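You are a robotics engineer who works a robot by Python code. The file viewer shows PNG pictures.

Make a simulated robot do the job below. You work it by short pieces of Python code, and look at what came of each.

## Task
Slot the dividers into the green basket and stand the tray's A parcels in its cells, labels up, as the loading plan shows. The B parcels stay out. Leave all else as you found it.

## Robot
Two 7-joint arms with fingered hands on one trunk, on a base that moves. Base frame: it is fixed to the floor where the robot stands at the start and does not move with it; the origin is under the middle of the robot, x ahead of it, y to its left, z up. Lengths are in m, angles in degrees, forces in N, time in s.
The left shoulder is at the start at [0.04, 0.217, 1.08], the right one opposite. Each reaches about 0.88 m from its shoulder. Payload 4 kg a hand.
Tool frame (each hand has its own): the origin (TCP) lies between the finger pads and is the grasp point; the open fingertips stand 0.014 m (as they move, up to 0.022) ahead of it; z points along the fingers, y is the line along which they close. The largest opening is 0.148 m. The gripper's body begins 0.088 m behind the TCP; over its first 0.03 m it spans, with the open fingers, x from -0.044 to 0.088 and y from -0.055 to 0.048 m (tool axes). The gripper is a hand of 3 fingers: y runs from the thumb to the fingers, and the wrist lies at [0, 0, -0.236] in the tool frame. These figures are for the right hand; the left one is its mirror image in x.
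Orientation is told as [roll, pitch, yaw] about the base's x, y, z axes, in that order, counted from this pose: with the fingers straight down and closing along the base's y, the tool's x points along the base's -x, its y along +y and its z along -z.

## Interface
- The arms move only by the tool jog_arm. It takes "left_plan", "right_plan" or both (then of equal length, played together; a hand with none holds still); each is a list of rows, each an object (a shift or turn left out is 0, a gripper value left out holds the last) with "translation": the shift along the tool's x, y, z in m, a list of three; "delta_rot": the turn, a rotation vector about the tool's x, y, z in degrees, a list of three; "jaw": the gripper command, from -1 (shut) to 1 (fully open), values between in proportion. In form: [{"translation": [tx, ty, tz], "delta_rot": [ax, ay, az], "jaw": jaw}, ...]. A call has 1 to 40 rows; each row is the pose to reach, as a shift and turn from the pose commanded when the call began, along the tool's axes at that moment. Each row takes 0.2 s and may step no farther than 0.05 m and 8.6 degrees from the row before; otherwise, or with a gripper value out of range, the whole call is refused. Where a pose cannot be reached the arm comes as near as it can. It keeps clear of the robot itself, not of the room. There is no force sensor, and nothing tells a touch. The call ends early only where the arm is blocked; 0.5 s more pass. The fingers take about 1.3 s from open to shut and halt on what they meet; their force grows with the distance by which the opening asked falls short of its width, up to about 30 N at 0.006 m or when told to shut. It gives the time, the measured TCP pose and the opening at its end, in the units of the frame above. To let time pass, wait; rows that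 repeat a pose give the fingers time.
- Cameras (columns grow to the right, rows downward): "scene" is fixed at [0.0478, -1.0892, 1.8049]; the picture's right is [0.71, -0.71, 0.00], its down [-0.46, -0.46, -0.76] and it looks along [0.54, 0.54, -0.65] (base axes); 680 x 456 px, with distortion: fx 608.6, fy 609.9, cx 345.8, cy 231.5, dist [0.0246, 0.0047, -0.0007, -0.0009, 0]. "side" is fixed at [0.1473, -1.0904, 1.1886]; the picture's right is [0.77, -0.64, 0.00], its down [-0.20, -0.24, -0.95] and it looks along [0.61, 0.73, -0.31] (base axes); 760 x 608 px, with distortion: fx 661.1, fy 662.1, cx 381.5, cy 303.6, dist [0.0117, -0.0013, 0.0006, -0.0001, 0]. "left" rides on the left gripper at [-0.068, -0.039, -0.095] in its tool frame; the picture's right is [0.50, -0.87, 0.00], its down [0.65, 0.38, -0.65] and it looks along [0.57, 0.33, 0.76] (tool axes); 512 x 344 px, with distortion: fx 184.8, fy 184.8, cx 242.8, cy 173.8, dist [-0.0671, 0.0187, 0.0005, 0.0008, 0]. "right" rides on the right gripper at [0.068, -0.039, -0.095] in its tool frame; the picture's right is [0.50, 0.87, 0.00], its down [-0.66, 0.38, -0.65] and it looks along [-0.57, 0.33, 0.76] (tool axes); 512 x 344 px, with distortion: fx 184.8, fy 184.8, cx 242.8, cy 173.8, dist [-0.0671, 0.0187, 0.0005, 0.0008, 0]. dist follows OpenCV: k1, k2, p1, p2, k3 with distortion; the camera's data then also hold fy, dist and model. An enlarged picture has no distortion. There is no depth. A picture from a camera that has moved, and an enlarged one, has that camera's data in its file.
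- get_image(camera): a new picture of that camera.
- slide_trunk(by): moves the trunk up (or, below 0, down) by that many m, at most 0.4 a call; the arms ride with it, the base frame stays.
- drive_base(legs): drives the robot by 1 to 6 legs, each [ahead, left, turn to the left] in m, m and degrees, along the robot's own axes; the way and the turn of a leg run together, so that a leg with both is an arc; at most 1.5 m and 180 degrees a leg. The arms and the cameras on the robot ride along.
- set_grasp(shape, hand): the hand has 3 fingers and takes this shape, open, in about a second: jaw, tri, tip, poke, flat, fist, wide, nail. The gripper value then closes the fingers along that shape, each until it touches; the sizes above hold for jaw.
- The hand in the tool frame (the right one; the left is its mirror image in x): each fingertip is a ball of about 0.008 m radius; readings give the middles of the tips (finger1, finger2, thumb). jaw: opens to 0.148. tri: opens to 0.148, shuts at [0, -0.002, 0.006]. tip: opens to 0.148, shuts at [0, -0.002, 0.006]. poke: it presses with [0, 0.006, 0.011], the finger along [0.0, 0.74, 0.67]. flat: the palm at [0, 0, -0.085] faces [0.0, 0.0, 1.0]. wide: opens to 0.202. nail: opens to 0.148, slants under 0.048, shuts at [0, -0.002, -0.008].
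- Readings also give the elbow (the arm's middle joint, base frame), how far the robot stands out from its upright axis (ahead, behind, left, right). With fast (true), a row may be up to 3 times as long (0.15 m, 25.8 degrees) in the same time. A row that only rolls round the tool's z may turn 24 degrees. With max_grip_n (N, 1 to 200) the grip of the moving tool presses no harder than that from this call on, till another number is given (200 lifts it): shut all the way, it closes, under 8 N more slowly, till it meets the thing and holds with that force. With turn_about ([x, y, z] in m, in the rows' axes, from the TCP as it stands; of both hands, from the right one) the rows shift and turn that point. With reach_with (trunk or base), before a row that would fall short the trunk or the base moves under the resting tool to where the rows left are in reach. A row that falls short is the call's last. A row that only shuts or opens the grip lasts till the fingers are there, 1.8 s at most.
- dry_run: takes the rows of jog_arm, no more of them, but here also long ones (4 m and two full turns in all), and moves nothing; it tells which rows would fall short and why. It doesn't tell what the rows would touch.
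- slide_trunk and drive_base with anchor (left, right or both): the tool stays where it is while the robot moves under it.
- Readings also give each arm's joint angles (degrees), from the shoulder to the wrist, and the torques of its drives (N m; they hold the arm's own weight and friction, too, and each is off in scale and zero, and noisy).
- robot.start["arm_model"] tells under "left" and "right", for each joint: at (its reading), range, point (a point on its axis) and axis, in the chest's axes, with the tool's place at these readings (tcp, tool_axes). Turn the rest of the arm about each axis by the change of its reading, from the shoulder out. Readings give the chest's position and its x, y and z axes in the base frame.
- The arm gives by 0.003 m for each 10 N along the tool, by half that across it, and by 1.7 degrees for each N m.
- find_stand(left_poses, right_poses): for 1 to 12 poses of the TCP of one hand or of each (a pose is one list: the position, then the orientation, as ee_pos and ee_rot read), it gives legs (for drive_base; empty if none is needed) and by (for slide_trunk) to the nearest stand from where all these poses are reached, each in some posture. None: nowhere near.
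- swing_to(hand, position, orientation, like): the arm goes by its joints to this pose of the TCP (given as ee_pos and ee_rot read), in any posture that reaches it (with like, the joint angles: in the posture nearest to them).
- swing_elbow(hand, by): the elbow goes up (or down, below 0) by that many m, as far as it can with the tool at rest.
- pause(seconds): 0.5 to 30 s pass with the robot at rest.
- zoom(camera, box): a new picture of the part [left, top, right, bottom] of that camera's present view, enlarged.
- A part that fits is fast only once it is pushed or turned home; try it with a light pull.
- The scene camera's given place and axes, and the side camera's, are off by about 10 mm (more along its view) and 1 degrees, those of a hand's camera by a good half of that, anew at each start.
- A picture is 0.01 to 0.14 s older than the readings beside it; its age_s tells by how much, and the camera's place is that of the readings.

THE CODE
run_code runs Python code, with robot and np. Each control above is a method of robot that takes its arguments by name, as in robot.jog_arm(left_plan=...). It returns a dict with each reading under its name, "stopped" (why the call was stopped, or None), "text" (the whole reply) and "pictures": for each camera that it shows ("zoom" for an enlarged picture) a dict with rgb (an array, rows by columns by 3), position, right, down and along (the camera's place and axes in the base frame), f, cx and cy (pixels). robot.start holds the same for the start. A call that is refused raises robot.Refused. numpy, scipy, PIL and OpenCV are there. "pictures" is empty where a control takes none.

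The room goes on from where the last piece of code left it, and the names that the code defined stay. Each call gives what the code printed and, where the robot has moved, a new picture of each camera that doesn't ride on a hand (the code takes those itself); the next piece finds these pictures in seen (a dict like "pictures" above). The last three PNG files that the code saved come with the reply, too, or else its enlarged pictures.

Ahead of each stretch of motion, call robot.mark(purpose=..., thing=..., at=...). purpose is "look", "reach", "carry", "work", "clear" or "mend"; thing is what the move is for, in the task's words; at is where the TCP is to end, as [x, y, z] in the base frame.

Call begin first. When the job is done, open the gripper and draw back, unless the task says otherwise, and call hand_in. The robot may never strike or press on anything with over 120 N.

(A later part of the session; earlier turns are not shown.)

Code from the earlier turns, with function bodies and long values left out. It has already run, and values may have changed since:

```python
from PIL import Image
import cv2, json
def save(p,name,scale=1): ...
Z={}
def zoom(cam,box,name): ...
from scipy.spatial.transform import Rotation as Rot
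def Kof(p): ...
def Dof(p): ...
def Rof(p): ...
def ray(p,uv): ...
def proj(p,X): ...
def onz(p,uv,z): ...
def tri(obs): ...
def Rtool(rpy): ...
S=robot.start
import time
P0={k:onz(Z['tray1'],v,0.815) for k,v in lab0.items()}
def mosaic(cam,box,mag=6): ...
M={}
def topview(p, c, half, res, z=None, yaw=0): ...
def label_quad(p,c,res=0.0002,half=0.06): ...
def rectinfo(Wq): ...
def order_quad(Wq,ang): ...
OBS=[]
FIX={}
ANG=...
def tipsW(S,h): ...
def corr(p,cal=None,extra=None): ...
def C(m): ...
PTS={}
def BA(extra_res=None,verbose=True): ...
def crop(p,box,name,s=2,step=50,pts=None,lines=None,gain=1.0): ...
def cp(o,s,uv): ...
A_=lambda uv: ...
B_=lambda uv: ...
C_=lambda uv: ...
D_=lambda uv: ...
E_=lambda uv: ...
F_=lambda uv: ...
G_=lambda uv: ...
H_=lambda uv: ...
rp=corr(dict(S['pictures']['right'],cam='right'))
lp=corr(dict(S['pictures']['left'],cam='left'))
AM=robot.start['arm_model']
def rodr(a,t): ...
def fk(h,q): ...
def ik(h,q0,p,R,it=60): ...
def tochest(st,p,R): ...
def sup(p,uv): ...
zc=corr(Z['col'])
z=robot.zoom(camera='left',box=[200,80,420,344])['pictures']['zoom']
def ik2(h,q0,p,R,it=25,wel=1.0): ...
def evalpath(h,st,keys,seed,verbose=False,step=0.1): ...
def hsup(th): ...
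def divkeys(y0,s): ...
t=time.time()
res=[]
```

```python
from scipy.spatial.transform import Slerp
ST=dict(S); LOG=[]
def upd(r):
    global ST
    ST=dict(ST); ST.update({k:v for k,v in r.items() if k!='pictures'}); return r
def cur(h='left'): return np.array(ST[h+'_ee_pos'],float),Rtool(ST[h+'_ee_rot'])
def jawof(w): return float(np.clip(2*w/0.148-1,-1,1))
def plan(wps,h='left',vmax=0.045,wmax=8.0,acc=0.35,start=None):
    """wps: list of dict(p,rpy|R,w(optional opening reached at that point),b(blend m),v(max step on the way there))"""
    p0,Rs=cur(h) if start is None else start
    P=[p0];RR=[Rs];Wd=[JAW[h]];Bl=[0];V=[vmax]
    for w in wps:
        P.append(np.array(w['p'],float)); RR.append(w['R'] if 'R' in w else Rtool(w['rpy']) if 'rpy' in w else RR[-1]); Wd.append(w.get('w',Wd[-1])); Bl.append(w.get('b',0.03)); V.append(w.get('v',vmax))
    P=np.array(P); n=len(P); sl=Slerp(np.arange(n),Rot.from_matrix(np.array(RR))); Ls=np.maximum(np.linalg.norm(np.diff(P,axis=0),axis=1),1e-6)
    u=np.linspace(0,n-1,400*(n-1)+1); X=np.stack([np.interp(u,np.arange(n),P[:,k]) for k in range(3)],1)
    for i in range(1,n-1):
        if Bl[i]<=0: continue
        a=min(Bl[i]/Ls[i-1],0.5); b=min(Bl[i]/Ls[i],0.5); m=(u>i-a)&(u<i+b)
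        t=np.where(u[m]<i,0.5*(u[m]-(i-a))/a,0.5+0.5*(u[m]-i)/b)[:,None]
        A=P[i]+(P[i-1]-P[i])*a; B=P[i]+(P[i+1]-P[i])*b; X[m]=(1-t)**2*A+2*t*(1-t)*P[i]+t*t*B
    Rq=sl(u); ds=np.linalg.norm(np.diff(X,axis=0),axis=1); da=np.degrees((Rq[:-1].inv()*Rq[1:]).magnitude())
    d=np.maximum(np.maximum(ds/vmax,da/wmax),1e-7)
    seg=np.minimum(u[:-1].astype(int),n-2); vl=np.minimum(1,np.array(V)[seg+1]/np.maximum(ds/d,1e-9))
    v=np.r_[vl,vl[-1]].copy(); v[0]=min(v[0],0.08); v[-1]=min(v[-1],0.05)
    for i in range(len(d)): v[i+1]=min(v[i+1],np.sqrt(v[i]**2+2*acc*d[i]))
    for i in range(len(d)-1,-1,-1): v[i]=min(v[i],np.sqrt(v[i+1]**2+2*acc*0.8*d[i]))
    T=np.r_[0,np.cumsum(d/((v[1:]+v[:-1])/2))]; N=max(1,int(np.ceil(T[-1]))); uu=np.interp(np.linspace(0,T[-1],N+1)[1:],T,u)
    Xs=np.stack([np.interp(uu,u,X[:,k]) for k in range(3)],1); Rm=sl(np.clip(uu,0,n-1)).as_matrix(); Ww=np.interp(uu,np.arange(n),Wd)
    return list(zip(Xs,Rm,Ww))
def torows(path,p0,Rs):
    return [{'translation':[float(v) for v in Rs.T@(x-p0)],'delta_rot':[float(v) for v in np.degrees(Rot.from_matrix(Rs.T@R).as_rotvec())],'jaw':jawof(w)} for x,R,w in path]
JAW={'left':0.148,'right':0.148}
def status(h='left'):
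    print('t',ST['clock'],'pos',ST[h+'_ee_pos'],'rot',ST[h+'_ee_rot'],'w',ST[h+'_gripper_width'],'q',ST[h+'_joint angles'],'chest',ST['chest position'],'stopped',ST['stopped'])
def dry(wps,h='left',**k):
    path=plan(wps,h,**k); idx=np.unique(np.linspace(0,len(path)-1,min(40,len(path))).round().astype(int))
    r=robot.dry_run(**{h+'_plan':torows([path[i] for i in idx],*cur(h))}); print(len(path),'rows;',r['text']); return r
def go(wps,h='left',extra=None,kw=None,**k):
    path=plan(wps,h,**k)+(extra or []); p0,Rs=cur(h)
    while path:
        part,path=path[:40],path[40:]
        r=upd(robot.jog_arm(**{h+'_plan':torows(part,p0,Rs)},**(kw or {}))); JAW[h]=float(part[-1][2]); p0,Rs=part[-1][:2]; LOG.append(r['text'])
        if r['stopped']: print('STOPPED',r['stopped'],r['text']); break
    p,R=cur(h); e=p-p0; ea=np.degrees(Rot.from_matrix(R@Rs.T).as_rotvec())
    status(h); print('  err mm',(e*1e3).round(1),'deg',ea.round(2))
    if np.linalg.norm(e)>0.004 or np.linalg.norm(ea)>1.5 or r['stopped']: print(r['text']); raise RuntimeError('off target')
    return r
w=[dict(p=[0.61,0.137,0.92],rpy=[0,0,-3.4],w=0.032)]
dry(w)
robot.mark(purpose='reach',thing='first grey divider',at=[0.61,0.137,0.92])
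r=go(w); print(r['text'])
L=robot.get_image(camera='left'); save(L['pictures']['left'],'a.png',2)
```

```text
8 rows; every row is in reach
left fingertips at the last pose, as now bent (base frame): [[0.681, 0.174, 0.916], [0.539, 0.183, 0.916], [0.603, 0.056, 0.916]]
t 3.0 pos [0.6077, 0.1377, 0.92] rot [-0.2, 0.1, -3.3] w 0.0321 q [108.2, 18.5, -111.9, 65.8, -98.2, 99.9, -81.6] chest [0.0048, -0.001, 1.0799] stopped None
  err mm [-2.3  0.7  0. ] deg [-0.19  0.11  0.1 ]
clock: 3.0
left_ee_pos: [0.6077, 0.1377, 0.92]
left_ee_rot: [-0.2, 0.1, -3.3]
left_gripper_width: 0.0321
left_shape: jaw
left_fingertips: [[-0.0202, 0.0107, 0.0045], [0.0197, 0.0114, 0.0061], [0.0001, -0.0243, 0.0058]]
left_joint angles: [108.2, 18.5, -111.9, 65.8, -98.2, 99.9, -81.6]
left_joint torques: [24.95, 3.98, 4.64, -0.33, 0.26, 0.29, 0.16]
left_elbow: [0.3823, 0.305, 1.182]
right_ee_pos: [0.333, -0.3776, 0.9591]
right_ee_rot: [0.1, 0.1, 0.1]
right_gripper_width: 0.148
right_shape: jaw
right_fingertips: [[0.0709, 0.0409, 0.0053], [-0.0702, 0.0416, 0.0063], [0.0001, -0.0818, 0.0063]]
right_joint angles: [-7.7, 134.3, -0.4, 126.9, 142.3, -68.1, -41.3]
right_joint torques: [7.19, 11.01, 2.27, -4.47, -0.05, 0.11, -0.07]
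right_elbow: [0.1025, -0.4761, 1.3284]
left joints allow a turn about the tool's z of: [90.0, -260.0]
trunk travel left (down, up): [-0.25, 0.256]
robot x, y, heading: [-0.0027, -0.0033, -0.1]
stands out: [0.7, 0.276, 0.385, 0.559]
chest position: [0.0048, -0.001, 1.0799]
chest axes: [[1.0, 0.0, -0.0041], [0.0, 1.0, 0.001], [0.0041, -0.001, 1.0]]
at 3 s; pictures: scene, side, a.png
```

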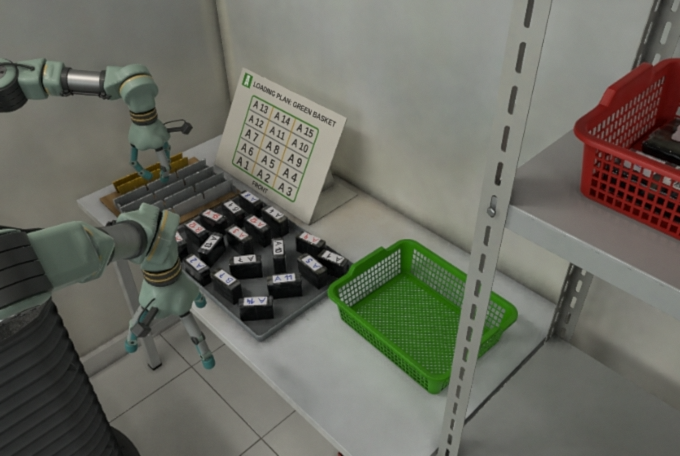

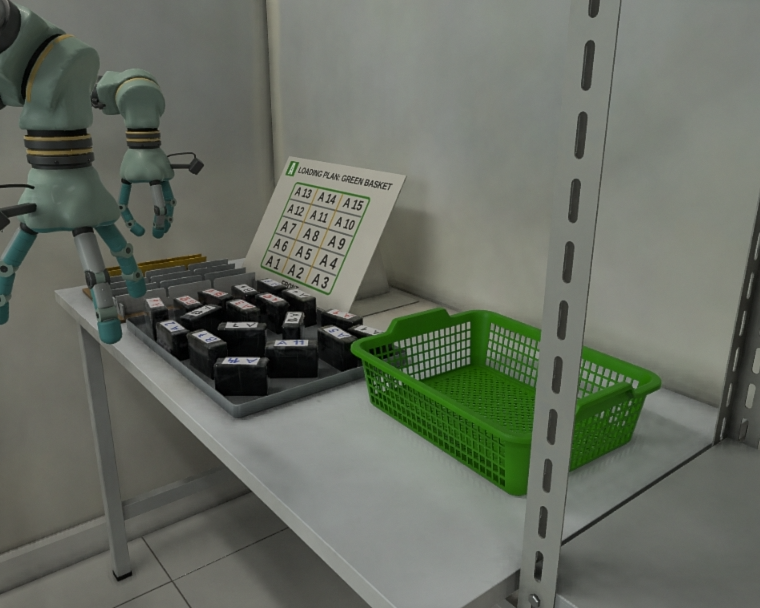

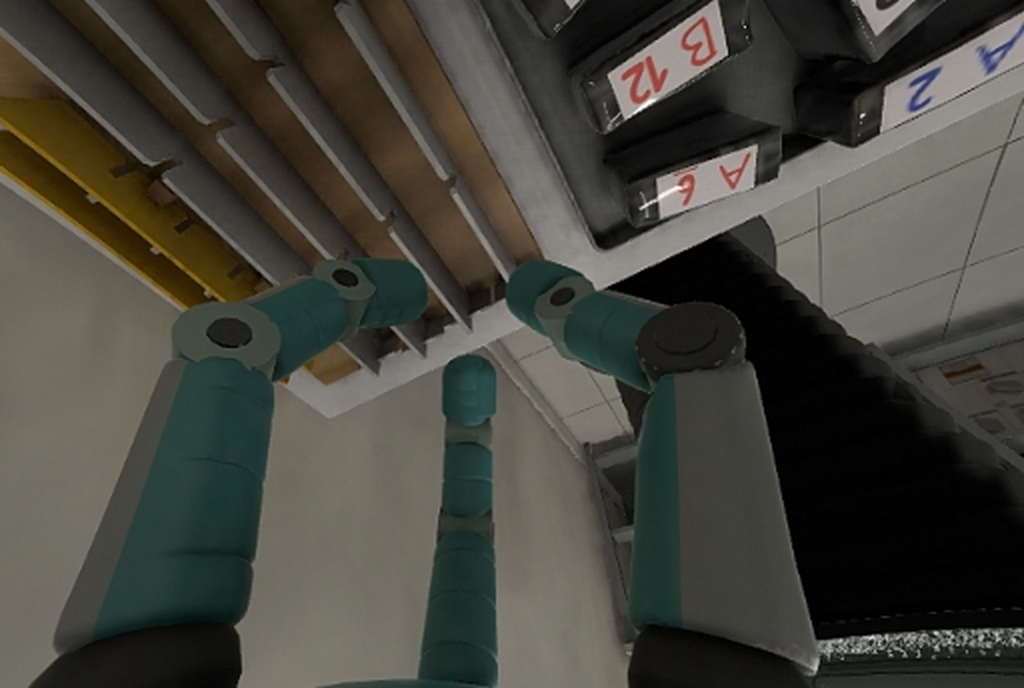

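```python
def hmos(name,box=[0,0,512,344],mag=4,cam='left'):
    M[name]=mosaic(cam,box,mag); M[name]['pose']=(np.array(ST[cam+'_ee_pos']),np.array(ST[cam+'_ee_rot'])); M[name]['tips']=np.array(ST[cam+'_fingertips']); return M[name]
p=hmos('l1',[0,0,512,230],4); print(p['rgb'].shape,p['f'],p['_dpos'],p['position'])
pos,R=cur(); print(R.T@(p['position']-pos), Rof(p)@R)
print(Rtool(S['left_ee_rot']).T@(M['l0']['position']-S['left_ee_pos']),Rof(M['l0'])@Rtool(S['left_ee_rot']))
M['sc1']=mosaic('scene',[85,100,255,230]); M['si1']=mosaic('side',[95,140,225,300])
crop(p,[0,0,1200,900],'a.png',1.2,step=100,gain=1.4); save(M['sc1'],'b.png'); save(M['si1'],'c.png')
```

```text
(918, 2018, 3) 687.2 0.0 [0.6746 0.0947 1.0155]
[-0.0691 -0.0394 -0.0955] [[ 0.5009 -0.8655 -0.0019]
 [ 0.6544  0.3802 -0.6536]
 [ 0.5664  0.3261  0.7568]]
[-0.0673 -0.0393 -0.0955] [[ 0.5001 -0.8659 -0.0005]
 [ 0.6554  0.3789 -0.6534]
 [ 0.566   0.3265  0.757 ]]
at 3 s; pictures: a.png, b.png, c.png
```

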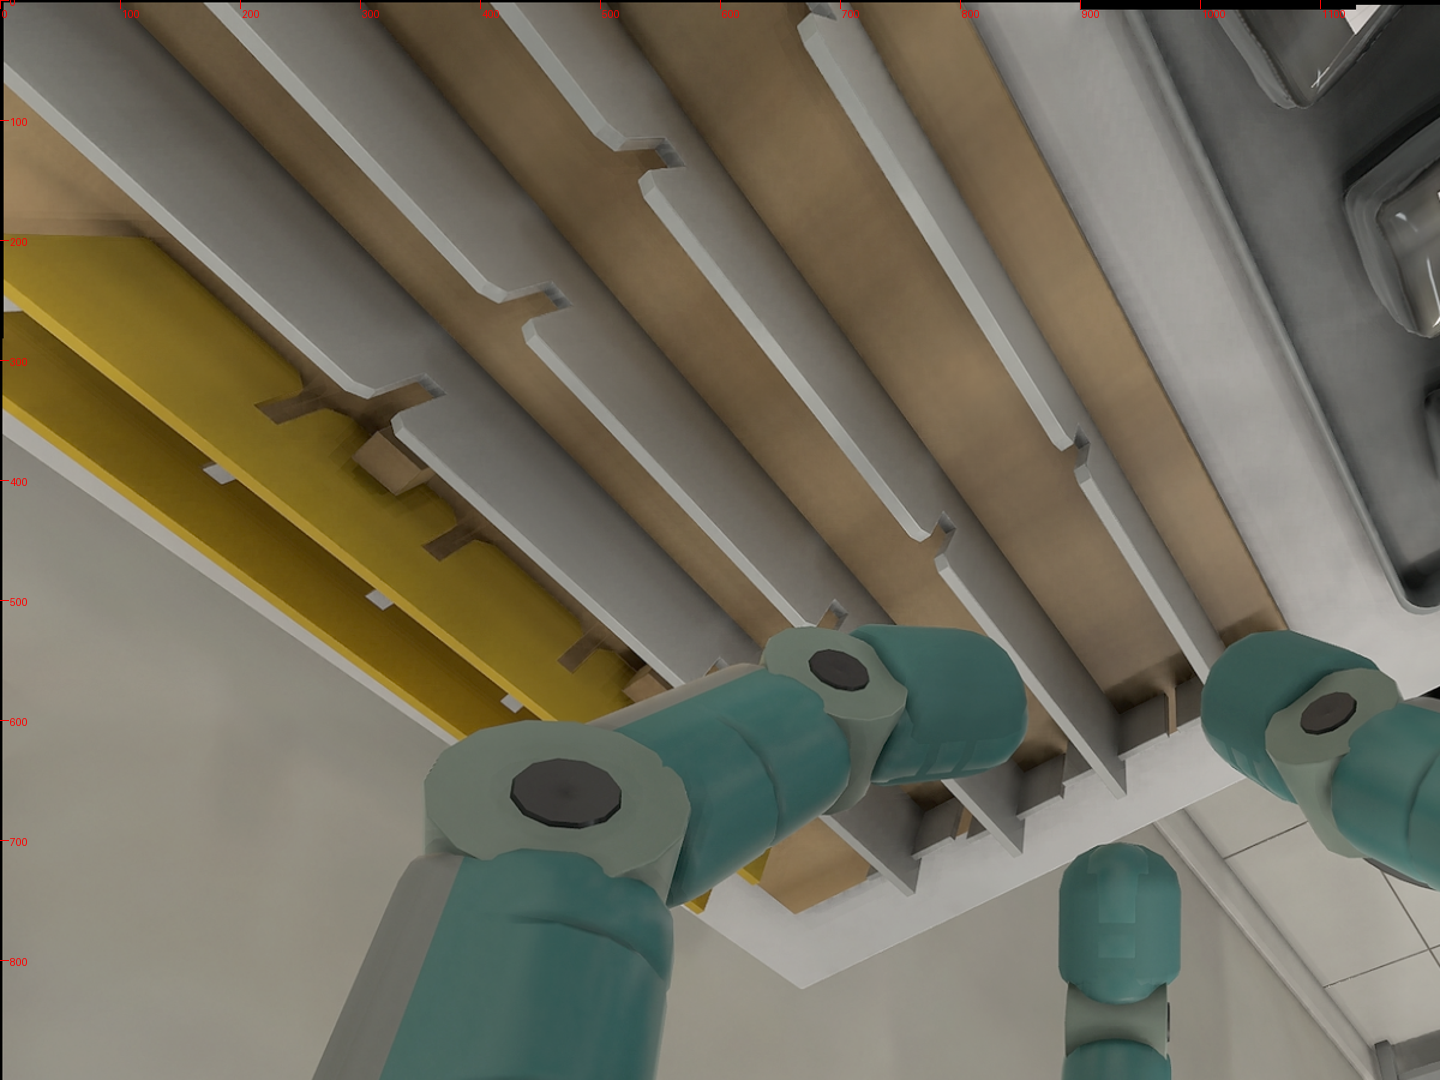

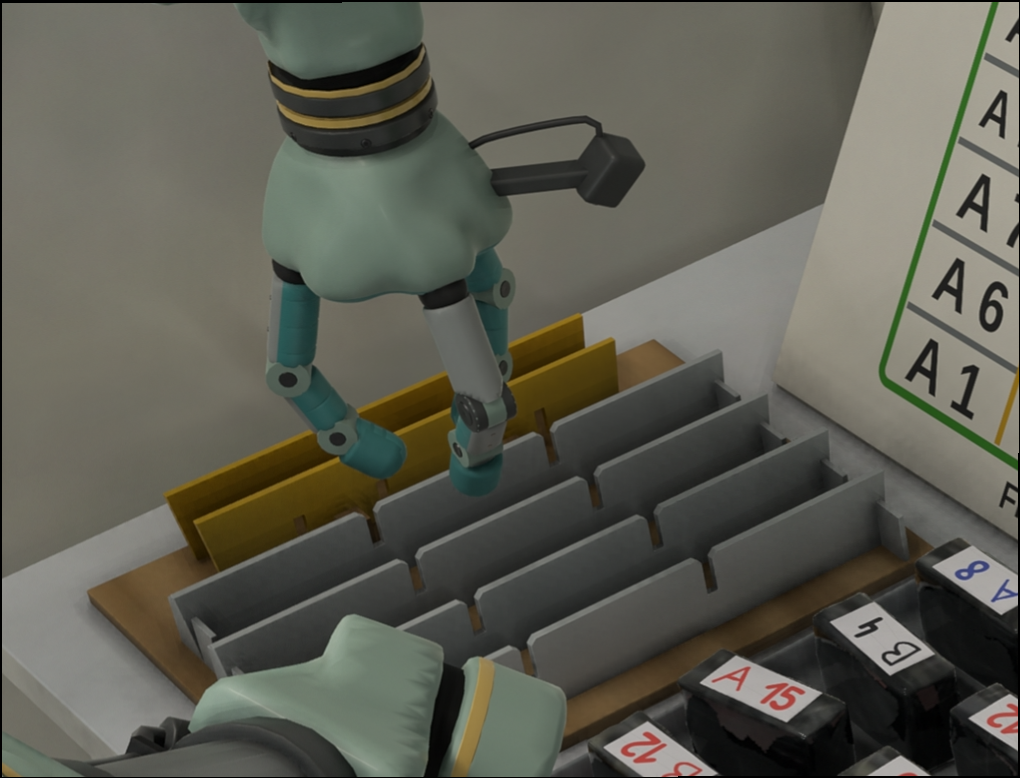

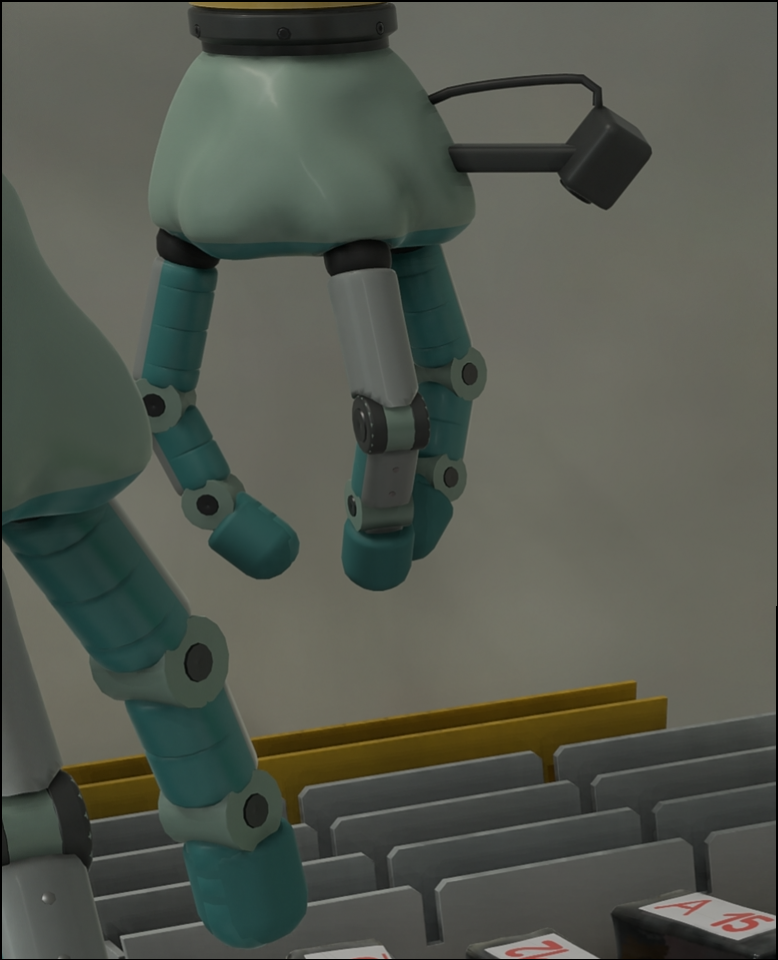

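```python
def labc(k):
    if all(f'{k}.{i}' in PTS for i in range(4)): return np.mean([PTS[f'{k}.{i}'] for i in range(4)],0)
    return None
def addlabels(m,ks=None,qmin=0.6,sig=1.0):
    p=C(m); got=[]
    for k in ks or P0:
        c=labc(k)
        if c is None: continue
        cc=Rof(p)@(c-p['position'])
        if cc[2]<0.03: continue
        u,v=proj(p,c)[0]
        if not(0<u<p['rgb'].shape[1] and 0<v<p['rgb'].shape[0]): continue
        try: r=label_quad(p,c)
        except Exception as e: r=None
        if r is None or r[1]<qmin: continue
        ci,a,Lh,Wd=rectinfo(r[0])
        if np.linalg.norm(ci-c)>0.012 or abs(Lh-0.0502)>0.002 or abs(Wd-0.0232)>0.0015: continue
        uv=proj(p,order_quad(r[0],ANG[k])); got.append((k,((ci-c)[:2]*1e3).round(1)))
        OBS[:]=[o for o in OBS if not(o[0]==m and o[1].startswith(k+'.'))]
        for i in range(4): OBS.append((m,f'{k}.{i}',uv[i],sig))
    print(m,got)
addlabels('l1')
I_=lambda uv:('l1',cp((0,0),1.2,uv)); J_=lambda uv:('sc1',np.array(uv,float)); K_=lambda uv:('si1',np.array(uv,float))
def addfeat(feat,sig=1.2):
    for n,o in feat.items():
        for m,uv in o:
            OBS[:]=[x for x in OBS if not(x[0]==m and x[1]==n)]; OBS.append((m,n,uv,sig))
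addfeat({'G2near':[I_((1122,797)),E_((410,635))],'G3near':[I_((1019,855))],'G4near':[I_((911,894)),C_((220,359))],'boardNL':[I_((795,913))],'Y1near':[I_((757,883)),C_((268,209))],'Y2near':[I_((700,912)),C_((208,156))],
 'tabNL':[I_((802,988)),('sc0',np.array([44.,364]))]})
OBS[:]=[o for o in OBS if o[1]!='tabNL']
for i,X in enumerate(tipsW(ST,'left')): FIX[f'lefttip1.{i}']=(X,0.001)
BA()
for n in PTS:
    if n[0] in 'GY': print(n,PTS[n])
def onplane(p,uv,a,n):
    o,d=ray(p,uv); return o+d*((a-o)@n)/(d@n)
def faceview(p,a,b,z0,z1,off=0,res=0.0002,ext=0.015):
    a=np.array(a[:2]);b=np.array(b[:2]);L=np.linalg.norm(b-a);e=(b-a)/L;n=np.array([-e[1],e[0]])
    U,V=np.meshgrid(np.arange(-ext,L+ext,res),np.arange(z1,z0,-res)); X=np.dstack([a[0]+U*e[0]+off*n[0],a[1]+U*e[1]+off*n[1],V]).reshape(-1,3)
    cc=(X-p['position'])@Rof(p).T; mu=cc[:,0]/cc[:,2]*p['f']+p['cx']; mv=cc[:,1]/cc[:,2]*p['f']+p['cy']
    im=cv2.remap(p['rgb'],mu.reshape(U.shape).astype(np.float32),mv.reshape(U.shape).astype(np.float32),cv2.INTER_LINEAR)
    return (255*(im/255.)**0.7).astype(np.uint8)
a,b=PTS['Y1near'],PTS['Y1far']
Image.fromarray(np.vstack([faceview(C(m),a,b,0.745,0.805,-0.0015) for m in ('l1','sc1','si1')])).save('a.png')
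a,b=PTS['G4near'],PTS['G4far']
Image.fromarray(np.vstack([faceview(C(m),a,b,0.745,0.805,-0.0015) for m in ('l1','sc1','si1')])).save('b.png')
a,b=PTS['G1near'],PTS['G1far']
Image.fromarray(np.vstack([faceview(C(m),a,b,0.745,0.805,-0.0015) for m in ('l0','sc0','si0','r0')])).save('c.png')
```

```text
l1 [('B12', array([-0.5, -0.8]))]
scene [-0.06  0.29  1.08] [-9.7 10.   9.7] sd [0.19 0.18 0.23] [4.2 4.2 4.9]
side [-0.55 -0.2  -0.36] [ 0.9 -1.8  6.9] sd [0.17 0.14 0.26] [2.6 2.5 3.6]
left [-0.08  0.07 -0.08] [ 7.  -1.   5.5] sd [0.29 0.19 0.2 ] [2.9 1.5 1.7]
right [ 0.31 -0.24  0.27] [-1.5 -0.2 -0.7] sd [0.22 0.21 0.21] [1.3 1.3 2. ]
sc0 70 med 0.21 bad [] 
si0 74 med 0.18 bad [] 
r0 40 med 0.35 bad [] (array([ 0.01, -0.01,  0.01]), array([-0., -0., -0.]))
l0 13 med 0.23 bad [] (array([-0.  ,  0.02, -0.02]), array([ 0.1,  0. , -0.1]))
l1 10 med 0.32 bad [] (array([-0.  , -0.02,  0.01]), array([-0.1, -0. ,  0.1]))
pt sd mm [1.7275 2.3441 1.861 ]
G1far [0.814  0.1294 0.7955]
G2far [0.8164 0.1751 0.7949]
G3far [0.8146 0.2207 0.7953]
G4far [0.8217 0.268  0.7951]
Y1far [0.7918 0.3159 0.7953]
Y2far [0.793  0.3448 0.7956]
G1s2a [0.7252 0.1387 0.7943]
G1s2b [0.7126 0.1384 0.7947]
G1near [0.5271 0.1473 0.7954]
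G3near [0.5273 0.2404 0.7943]
G1footN [0.5316 0.1261 0.7819]
G1footNb [0.5317 0.1275 0.7559]
G1s2bot [0.717  0.1348 0.7757]
G2near [0.5293 0.194  0.7948]
G4near [0.5342 0.2863 0.7942]
Y1near [0.5703 0.3274 0.7959]
Y2near [0.5719 0.358  0.7953]
at 3 s; pictures: a.png, b.png, c.png
```

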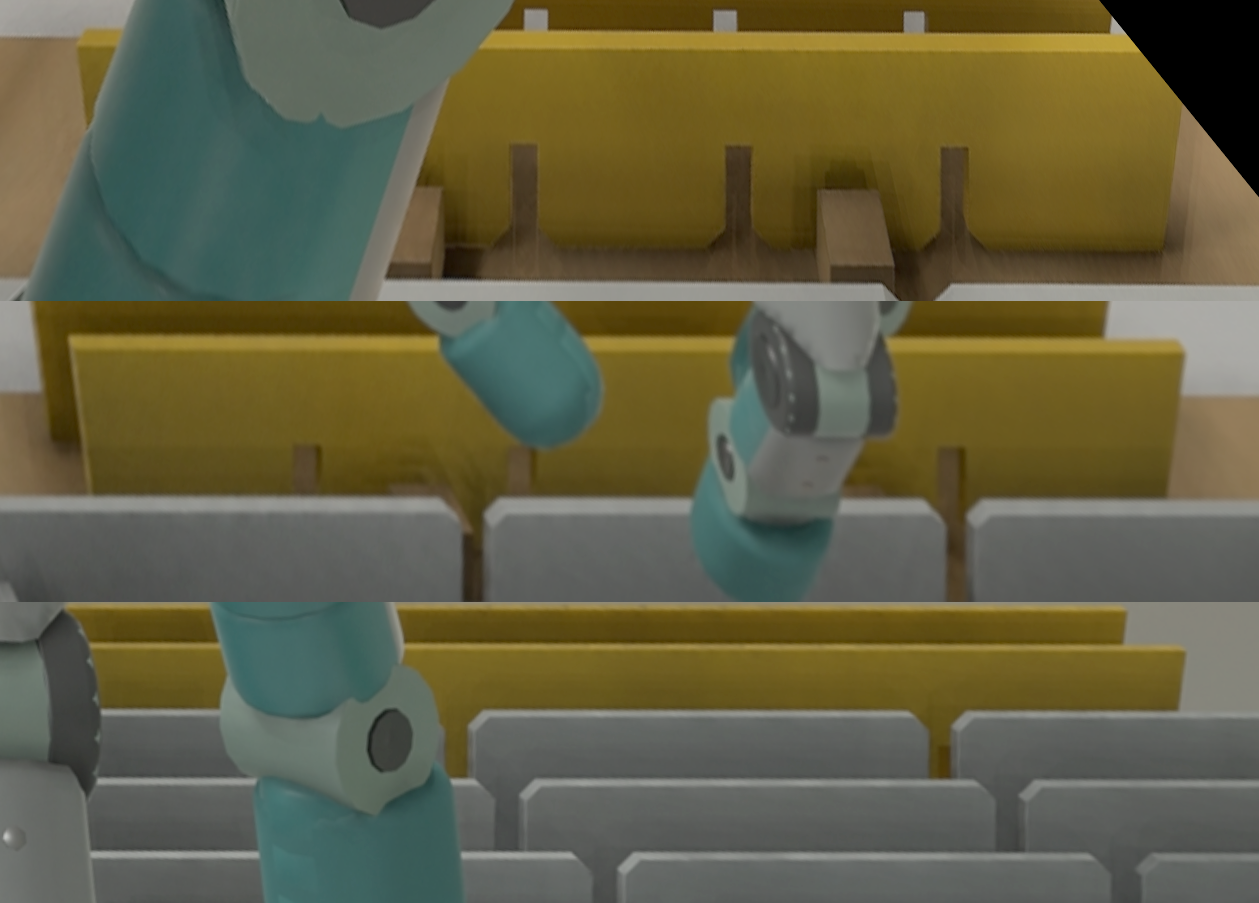

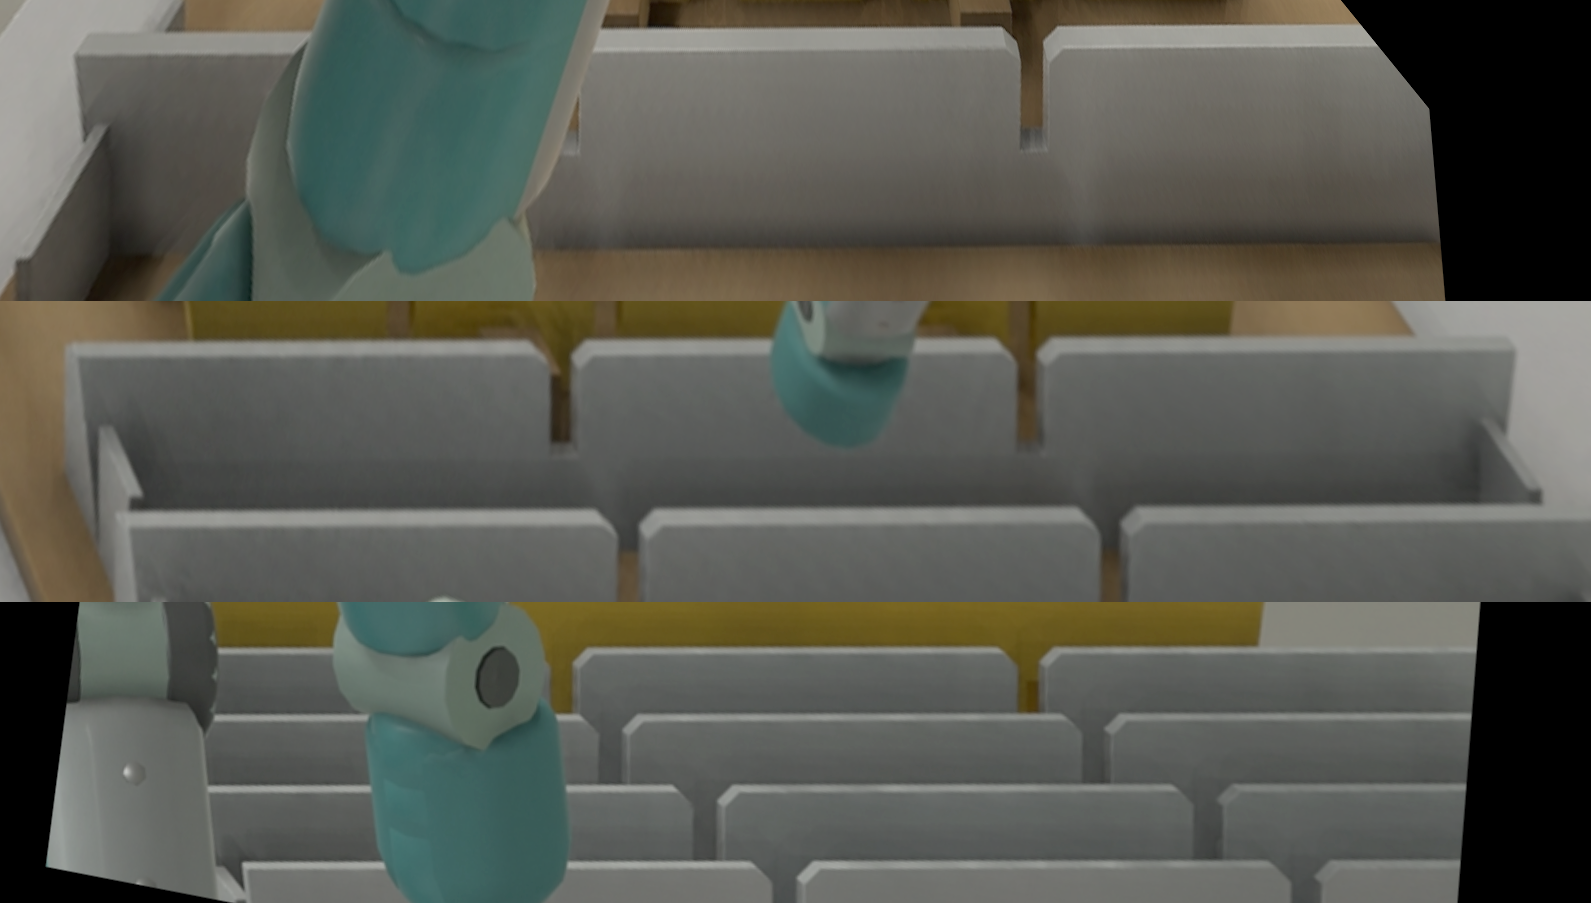

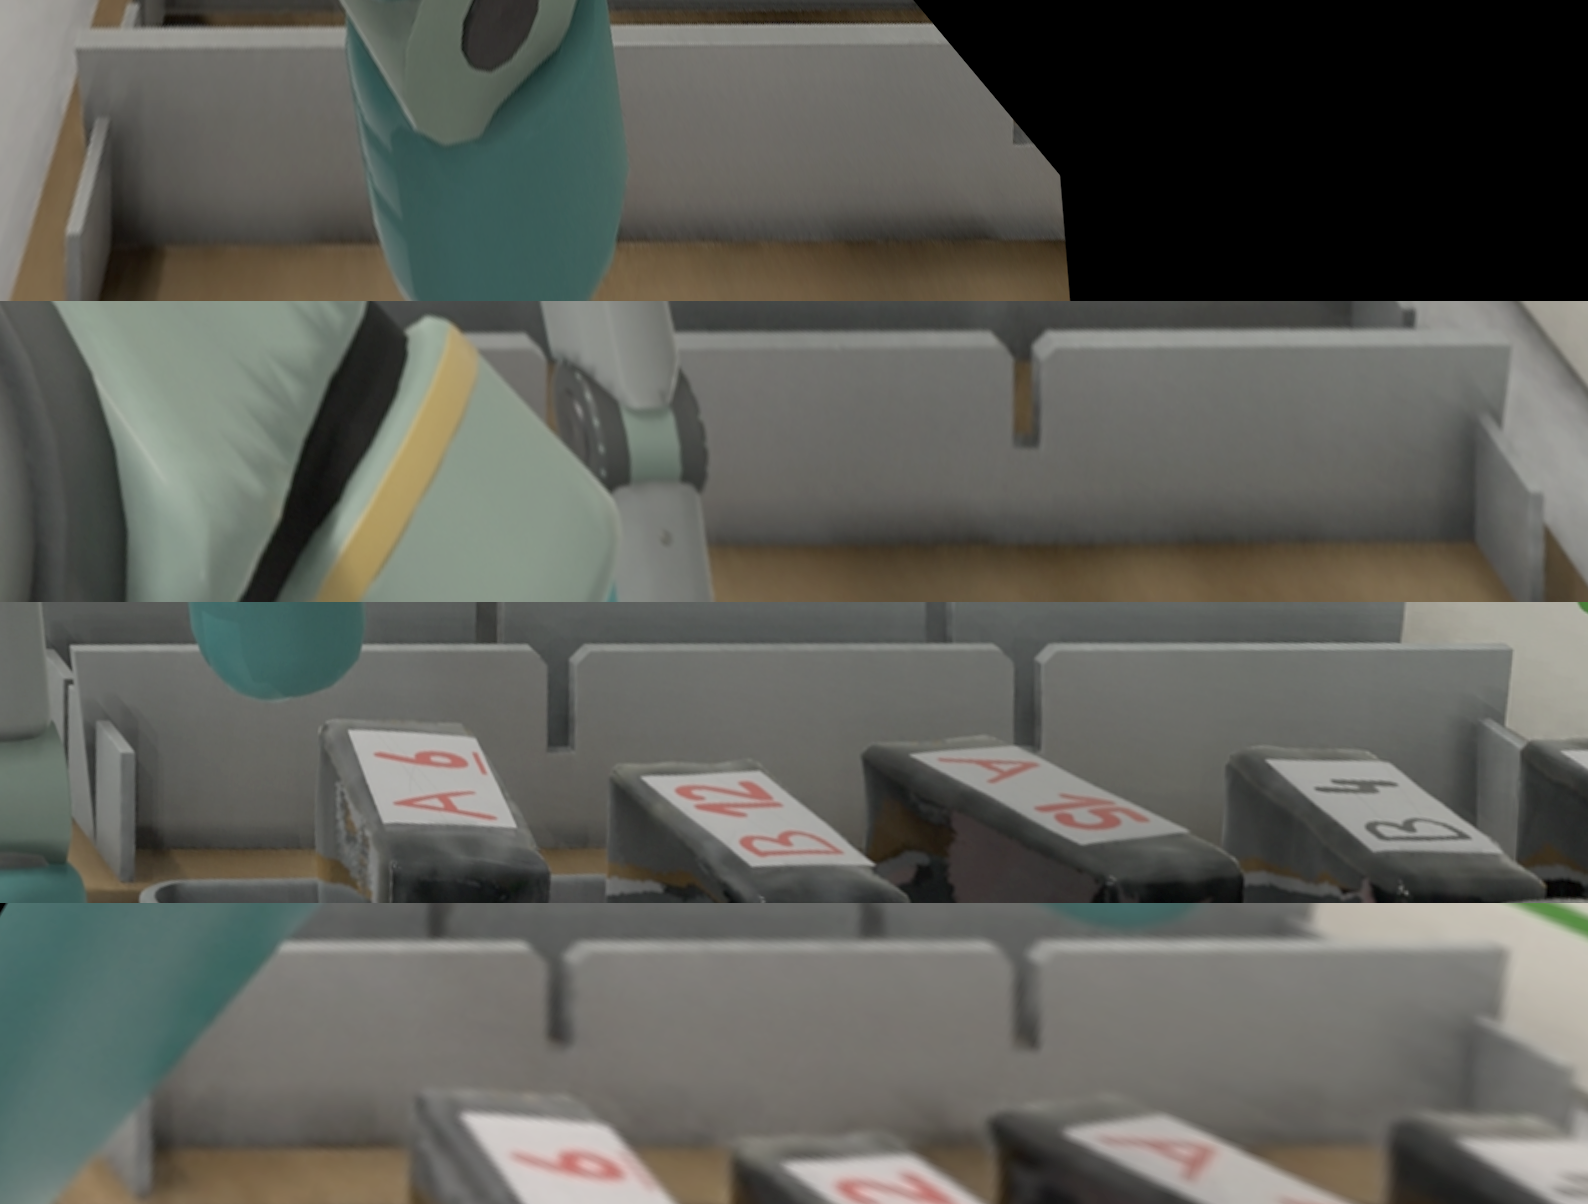

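```python
def intool(X,m='l1'):
    pos,rpy=M[m]['pose']; return Rtool(rpy).T@(X-pos)
def cyl(t,ang):
    e=np.array([np.cos(np.radians(ang)),np.sin(np.radians(ang))]); return np.array([t[:2]@e,t[:2]@[-e[1],e[0]],t[2]])
for n,a,b,ang in [('f2 mid',(287,380),(153,405),30),('f2 dist',(338,439),(207,505),30),('f1 mid',(505,289),(470,374),150),('f1 dist',(503,367),(450,477),150),('f2 base',(288,270),(187,247),30),('th base',(444,293),(358,256),-90),('th tip',(475,474),(377,560),-90),('f2 tip',(384,455),(269,549),30),('th dist',(459,451),(352,508),-90),('cam',(610,168),(606,158),-150)]:
    X,e=tri([(C('sc1'),a),(C('si1'),b)]); print(n,cyl(intool(X),ang),e)
# from hand camera, on the finger's side plane
for n,m,uv,ang,side in [('f1 mid','l1',I_((566,792))[1],150,1),('f1 dist','l1',I_((838,669))[1],150,1),('f1 mid open','l0',np.array([217,605])/1.274,150,1),('f1 dist open','l0',np.array([317,408])/1.274,150,1)]:
    pos,rpy=M[m]['pose'];R=Rtool(rpy); nrm=R@np.array([-np.sin(np.radians(ang)),np.cos(np.radians(ang)),0])
    for off in (0.009,0.011): print(n,off,cyl(intool(onplane(C(m),uv,pos+nrm*off*side,nrm),m),ang))
# view of finger 2 in its own plane
pos,rpy=M['l1']['pose'];R=Rtool(rpy); e=R@np.array([np.cos(np.radians(30)),np.sin(np.radians(30)),0])
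ims=[faceview(C(m),pos,pos+e*0.08,pos[2]-0.025,pos[2]+0.1,0,0.0002,0.01) for m in ('si1','sc1')]
Image.fromarray(np.hstack(ims)).save('a.png')
```

```text
f2 mid [ 0.0505 -0.0103 -0.0388] [0.0001, 0.0001]
f2 dist [ 0.0378 -0.01   -0.0073] [0.0003, 0.0003]
f1 mid [ 0.0519  0.0114 -0.0384] [0.0001, 0.0001]
f1 dist [ 0.0394  0.0104 -0.0071] [0.0003, 0.0003]
f2 base [ 0.0382 -0.0034 -0.0857] [0.0016, 0.0016]
th base [ 0.0457  0.001  -0.0879] [0.0, 0.0]
th tip [0.0298 0.0001 0.0078] [0.0002, 0.0002]
f2 tip [ 0.0228 -0.0016  0.0088] [0.0001, 0.0001]
th dist [ 0.0369  0.0077 -0.0108] [0.0003, 0.0003]
cam [ 0.0909  0.     -0.1114] [0.0004, 0.0004]
f1 mid 0.009 [ 0.0535  0.009  -0.0375]
f1 mid 0.011 [ 0.0528  0.011  -0.0392]
f1 dist 0.009 [ 0.0401  0.009  -0.0061]
f1 dist 0.011 [ 0.0399  0.011  -0.0089]
f1 mid open 0.009 [ 0.0662  0.009  -0.0454]
f1 mid open 0.011 [ 0.0651  0.011  -0.0469]
f1 dist open 0.009 [ 0.0773  0.009  -0.014 ]
f1 dist open 0.011 [ 0.0758  0.011  -0.0166]
at 3 s; pictures: a.png
```

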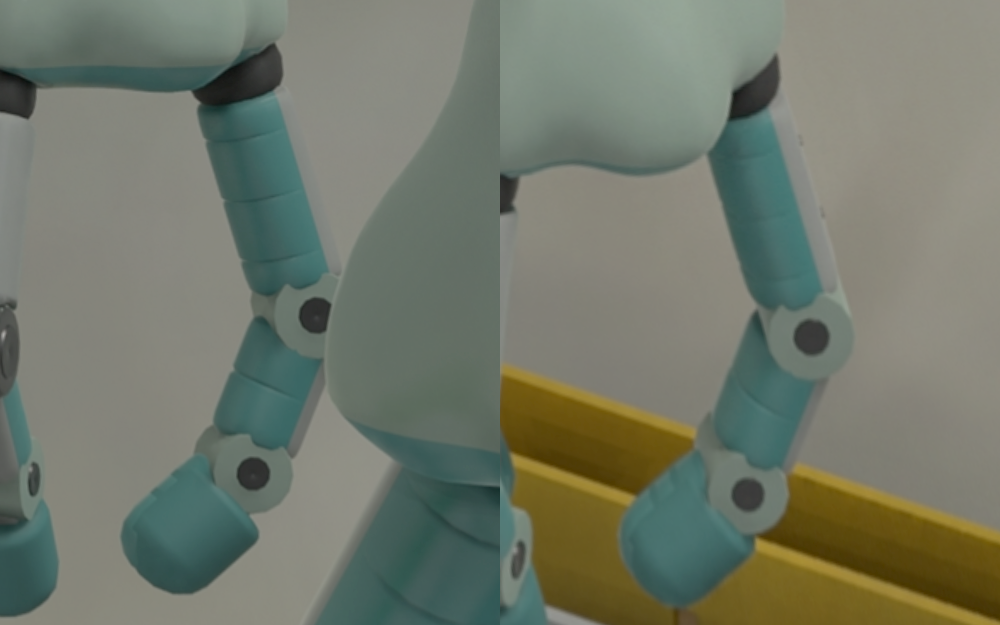

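```python
for cz in (1.08,1.12):
    print(cz,evalpath('left',(0.198,-0.318,-42,cz),divkeys(-3,1),S['left_joint angles'],cz==1.08))
im,toW=topview(C('sc0'),np.array([0.5,-0.2,0.7485]),(0.08,0.65),0.001); im2,_=topview(C('si0'),np.array([0.5,-0.2,0.7485]),(0.08,0.65),0.001)
Image.fromarray(np.vstack([im,im2])).save('a.png')
```

```text
[0.68 0.35 0.79] [ 0.  0. -3.] [  83.  120. -109.   46.  -96.   89. -154.] 0.0 elbow [0.47 0.17 1.09]
   [0.68 0.35 0.91] [ 0.  0. -3.] [  60.  123.  -91.   46.  -91.  100. -161.] 0.0 elbow [0.47 0.16 1.17]
   [0.68  0.137 0.91 ] [ 0.  0. -3.] [  61.  135.  -78.  104. -100.   92. -109.] 0.0 elbow [0.41 0.17 1.2 ]
   [0.67  0.137 0.79 ] [ 0.  0. -3.] [  70.  130.  -99.  106. -105.   74.  -98.] 0.0 elbow [0.42 0.18 1.15]
   [0.68  0.137 0.91 ] [ 0.  0. -3.] [  60.  135.  -78.  104.  -99.   91. -108.] 0.0 elbow [0.41 0.16 1.2 ]
   [ 0.72 -0.2   0.92] [  0.   0. -48.] [  44.   85.  -25.  125. -134.  138. -109.] 0.0 elbow [0.65 0.06 1.07]
   [ 0.85  -0.574  0.92 ] [  0.   0. -93.] [  99.   20.  -96.   40. -121.  116. -159.] 0.0 elbow [ 0.69 -0.34  1.13]
   [ 0.85  -0.574  0.79 ] [  0.   0. -93.] [  87.   20.  -99.   42. -115.   99. -150.] 0.0 elbow [ 0.7  -0.34  1.06]
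   [ 0.716 -0.566  0.79 ] [  0.   0. -93.] [  89.   29.  -99.   84. -119.   97. -115.] 0.0 elbow [ 0.72 -0.29  1.07]
   [ 0.78  -0.618  0.92 ] [ 0.  0. -3.] [  99.   18.  -96.   53. -118.  114.  -54.] 0.0 elbow [ 0.69 -0.36  1.14]
   [ 0.78  -0.618  0.79 ] [ 0.  0. -3.] [  87.   18.  -96.   54. -119.  100.  -46.] 0.0 elbow [ 0.69 -0.35  1.06]
1.08 11.070796015341019
1.12 13.629748289380322
at 3 s; pictures: a.png
```

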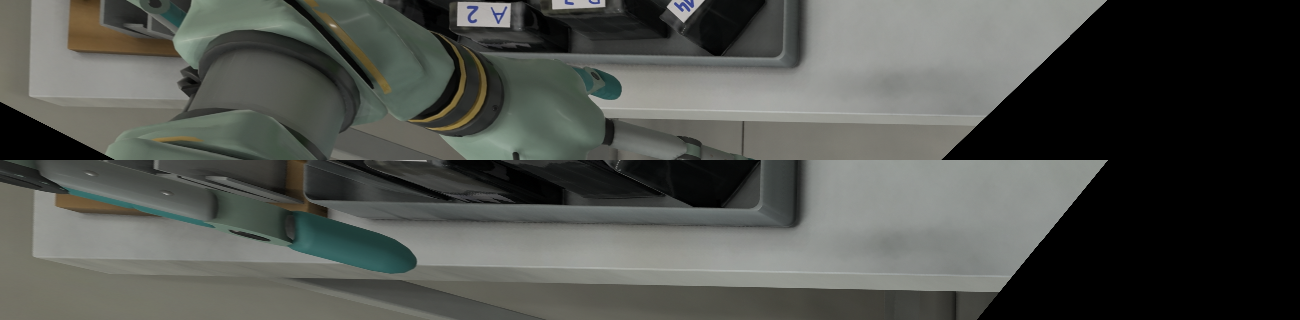

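```python
def legs_to(x,y,hd):
    x0,y0,h0=ST['robot x, y, heading']; d=Rot.from_euler('z',-hd,degrees=True).apply([x-x0,y-y0,0])
    return ([[0,0,float(hd-h0)]] if abs(hd-h0)>1 else [])+[[float(d[0]),float(d[1]),0]]
lg=legs_to(0.197,-0.316,-42); print(lg)
robot.mark(purpose='reach',thing='first grey divider',at=[0.61,0.137,0.92])
r=upd(robot.drive_base(legs=lg,anchor='left')); print(r['text'])
```

```text
[[0, 0, -41.9], [0.3576431622562506, -0.09875600483691717, 0]]
clock: 17.2
left_ee_pos: [0.6101, 0.1293, 0.9204]
left_ee_rot: [-0.4, 0.1, -4.1]
left_gripper_width: 0.0318
left_shape: jaw
left_fingertips: [[-0.0212, 0.0117, 0.0062], [0.0197, 0.0114, 0.0061], [0.0001, -0.0243, 0.0058]]
left_joint angles: [101.5, 140.1, -73.5, 113.9, -154.0, 154.6, -143.4]
left_joint torques: [-5.56, 0.96, 5.18, 1.73, 0.2, 0.16, 0.18]
left_elbow: [0.3591, 0.1731, 1.0365]
right_ee_pos: [0.1761, -0.8222, 0.9598]
right_ee_rot: [0.2, -0.1, -43.4]
right_gripper_width: 0.148
right_shape: jaw
right_fingertips: [[0.0709, 0.0409, 0.0053], [-0.0702, 0.0416, 0.0063], [0.0001, -0.0818, 0.0063]]
right_joint angles: [-8.5, 134.4, -0.1, 126.4, 142.3, -68.1, -41.5]
right_joint torques: [6.96, 10.87, 2.78, -4.52, -0.04, 0.1, 0.0]
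right_elbow: [-0.0541, -0.7394, 1.3302]
trunk travel left (down, up): [-0.251, 0.255]
robot x, y, heading: [0.1928, -0.32, -43.5]
stands out: [0.415, 0.295, 0.678, 0.557]
chest position: [0.1944, -0.3216, 1.0802]
chest axes: [[0.7257, -0.688, -0.0008], [0.688, 0.7257, -0.0002], [0.0007, -0.0005, 1.0]]
at 17 s; pictures: scene, side
```

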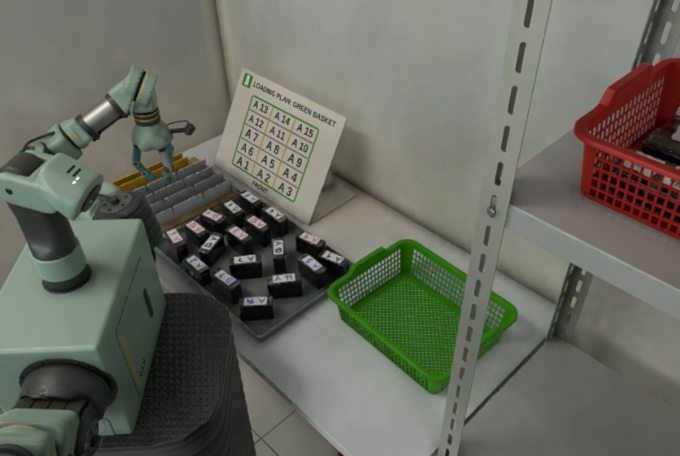

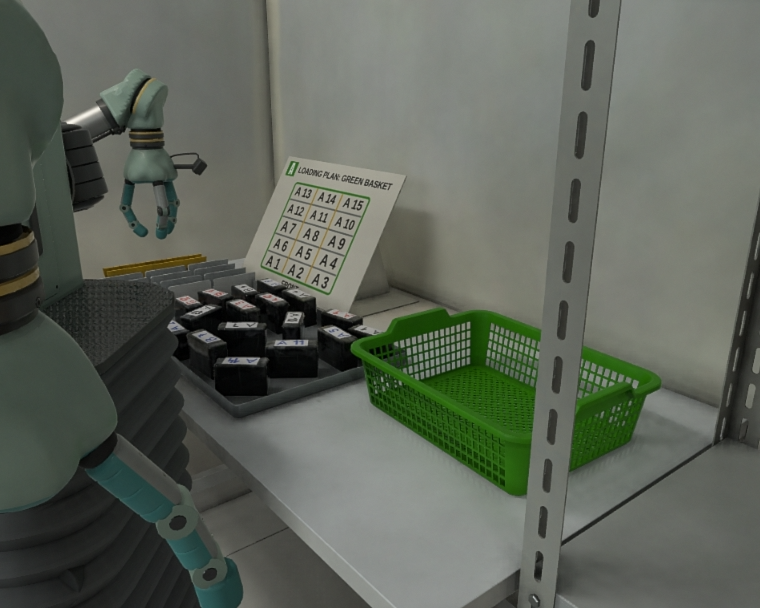

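```python
p=hmos('l2',[0,0,512,230],4); print(p['position'])
addlabels('l2')
crop(p,[0,0,2018,918],'a.png',0.9,step=100,gain=1.4)
w=[dict(p=[0.67,0.14,0.83],rpy=[0,0,-3.5]),dict(p=[0.67,0.14,0.79],b=0),dict(p=[0.67,0.14,0.89]),dict(p=[0.73,-0.15,0.91],rpy=[0,0,-45],b=0.1),dict(p=[0.848,-0.574,0.91],rpy=[0,0,-93.4]),dict(p=[0.848,-0.574,0.785])]
r=dry(w)
r=dry([dict(p=[0.68,0.35,0.87],rpy=[0,0,-3.5]),dict(p=[0.68,0.35,0.79])])
```

```text
[0.6767 0.0861 1.0156]
l2 [('A2', array([-1.6, -0.8]))]
28 rows; every row is in reach
left fingertips at the last pose, as now bent (base frame): [[0.859, -0.597, 0.778], [0.862, -0.556, 0.778], [0.825, -0.573, 0.778]]
10 rows; every row is in reach
left fingertips at the last pose, as now bent (base frame): [[0.703, 0.36, 0.784], [0.662, 0.362, 0.784], [0.68, 0.325, 0.784]]
at 17 s; pictures: scene, side, a.png
```

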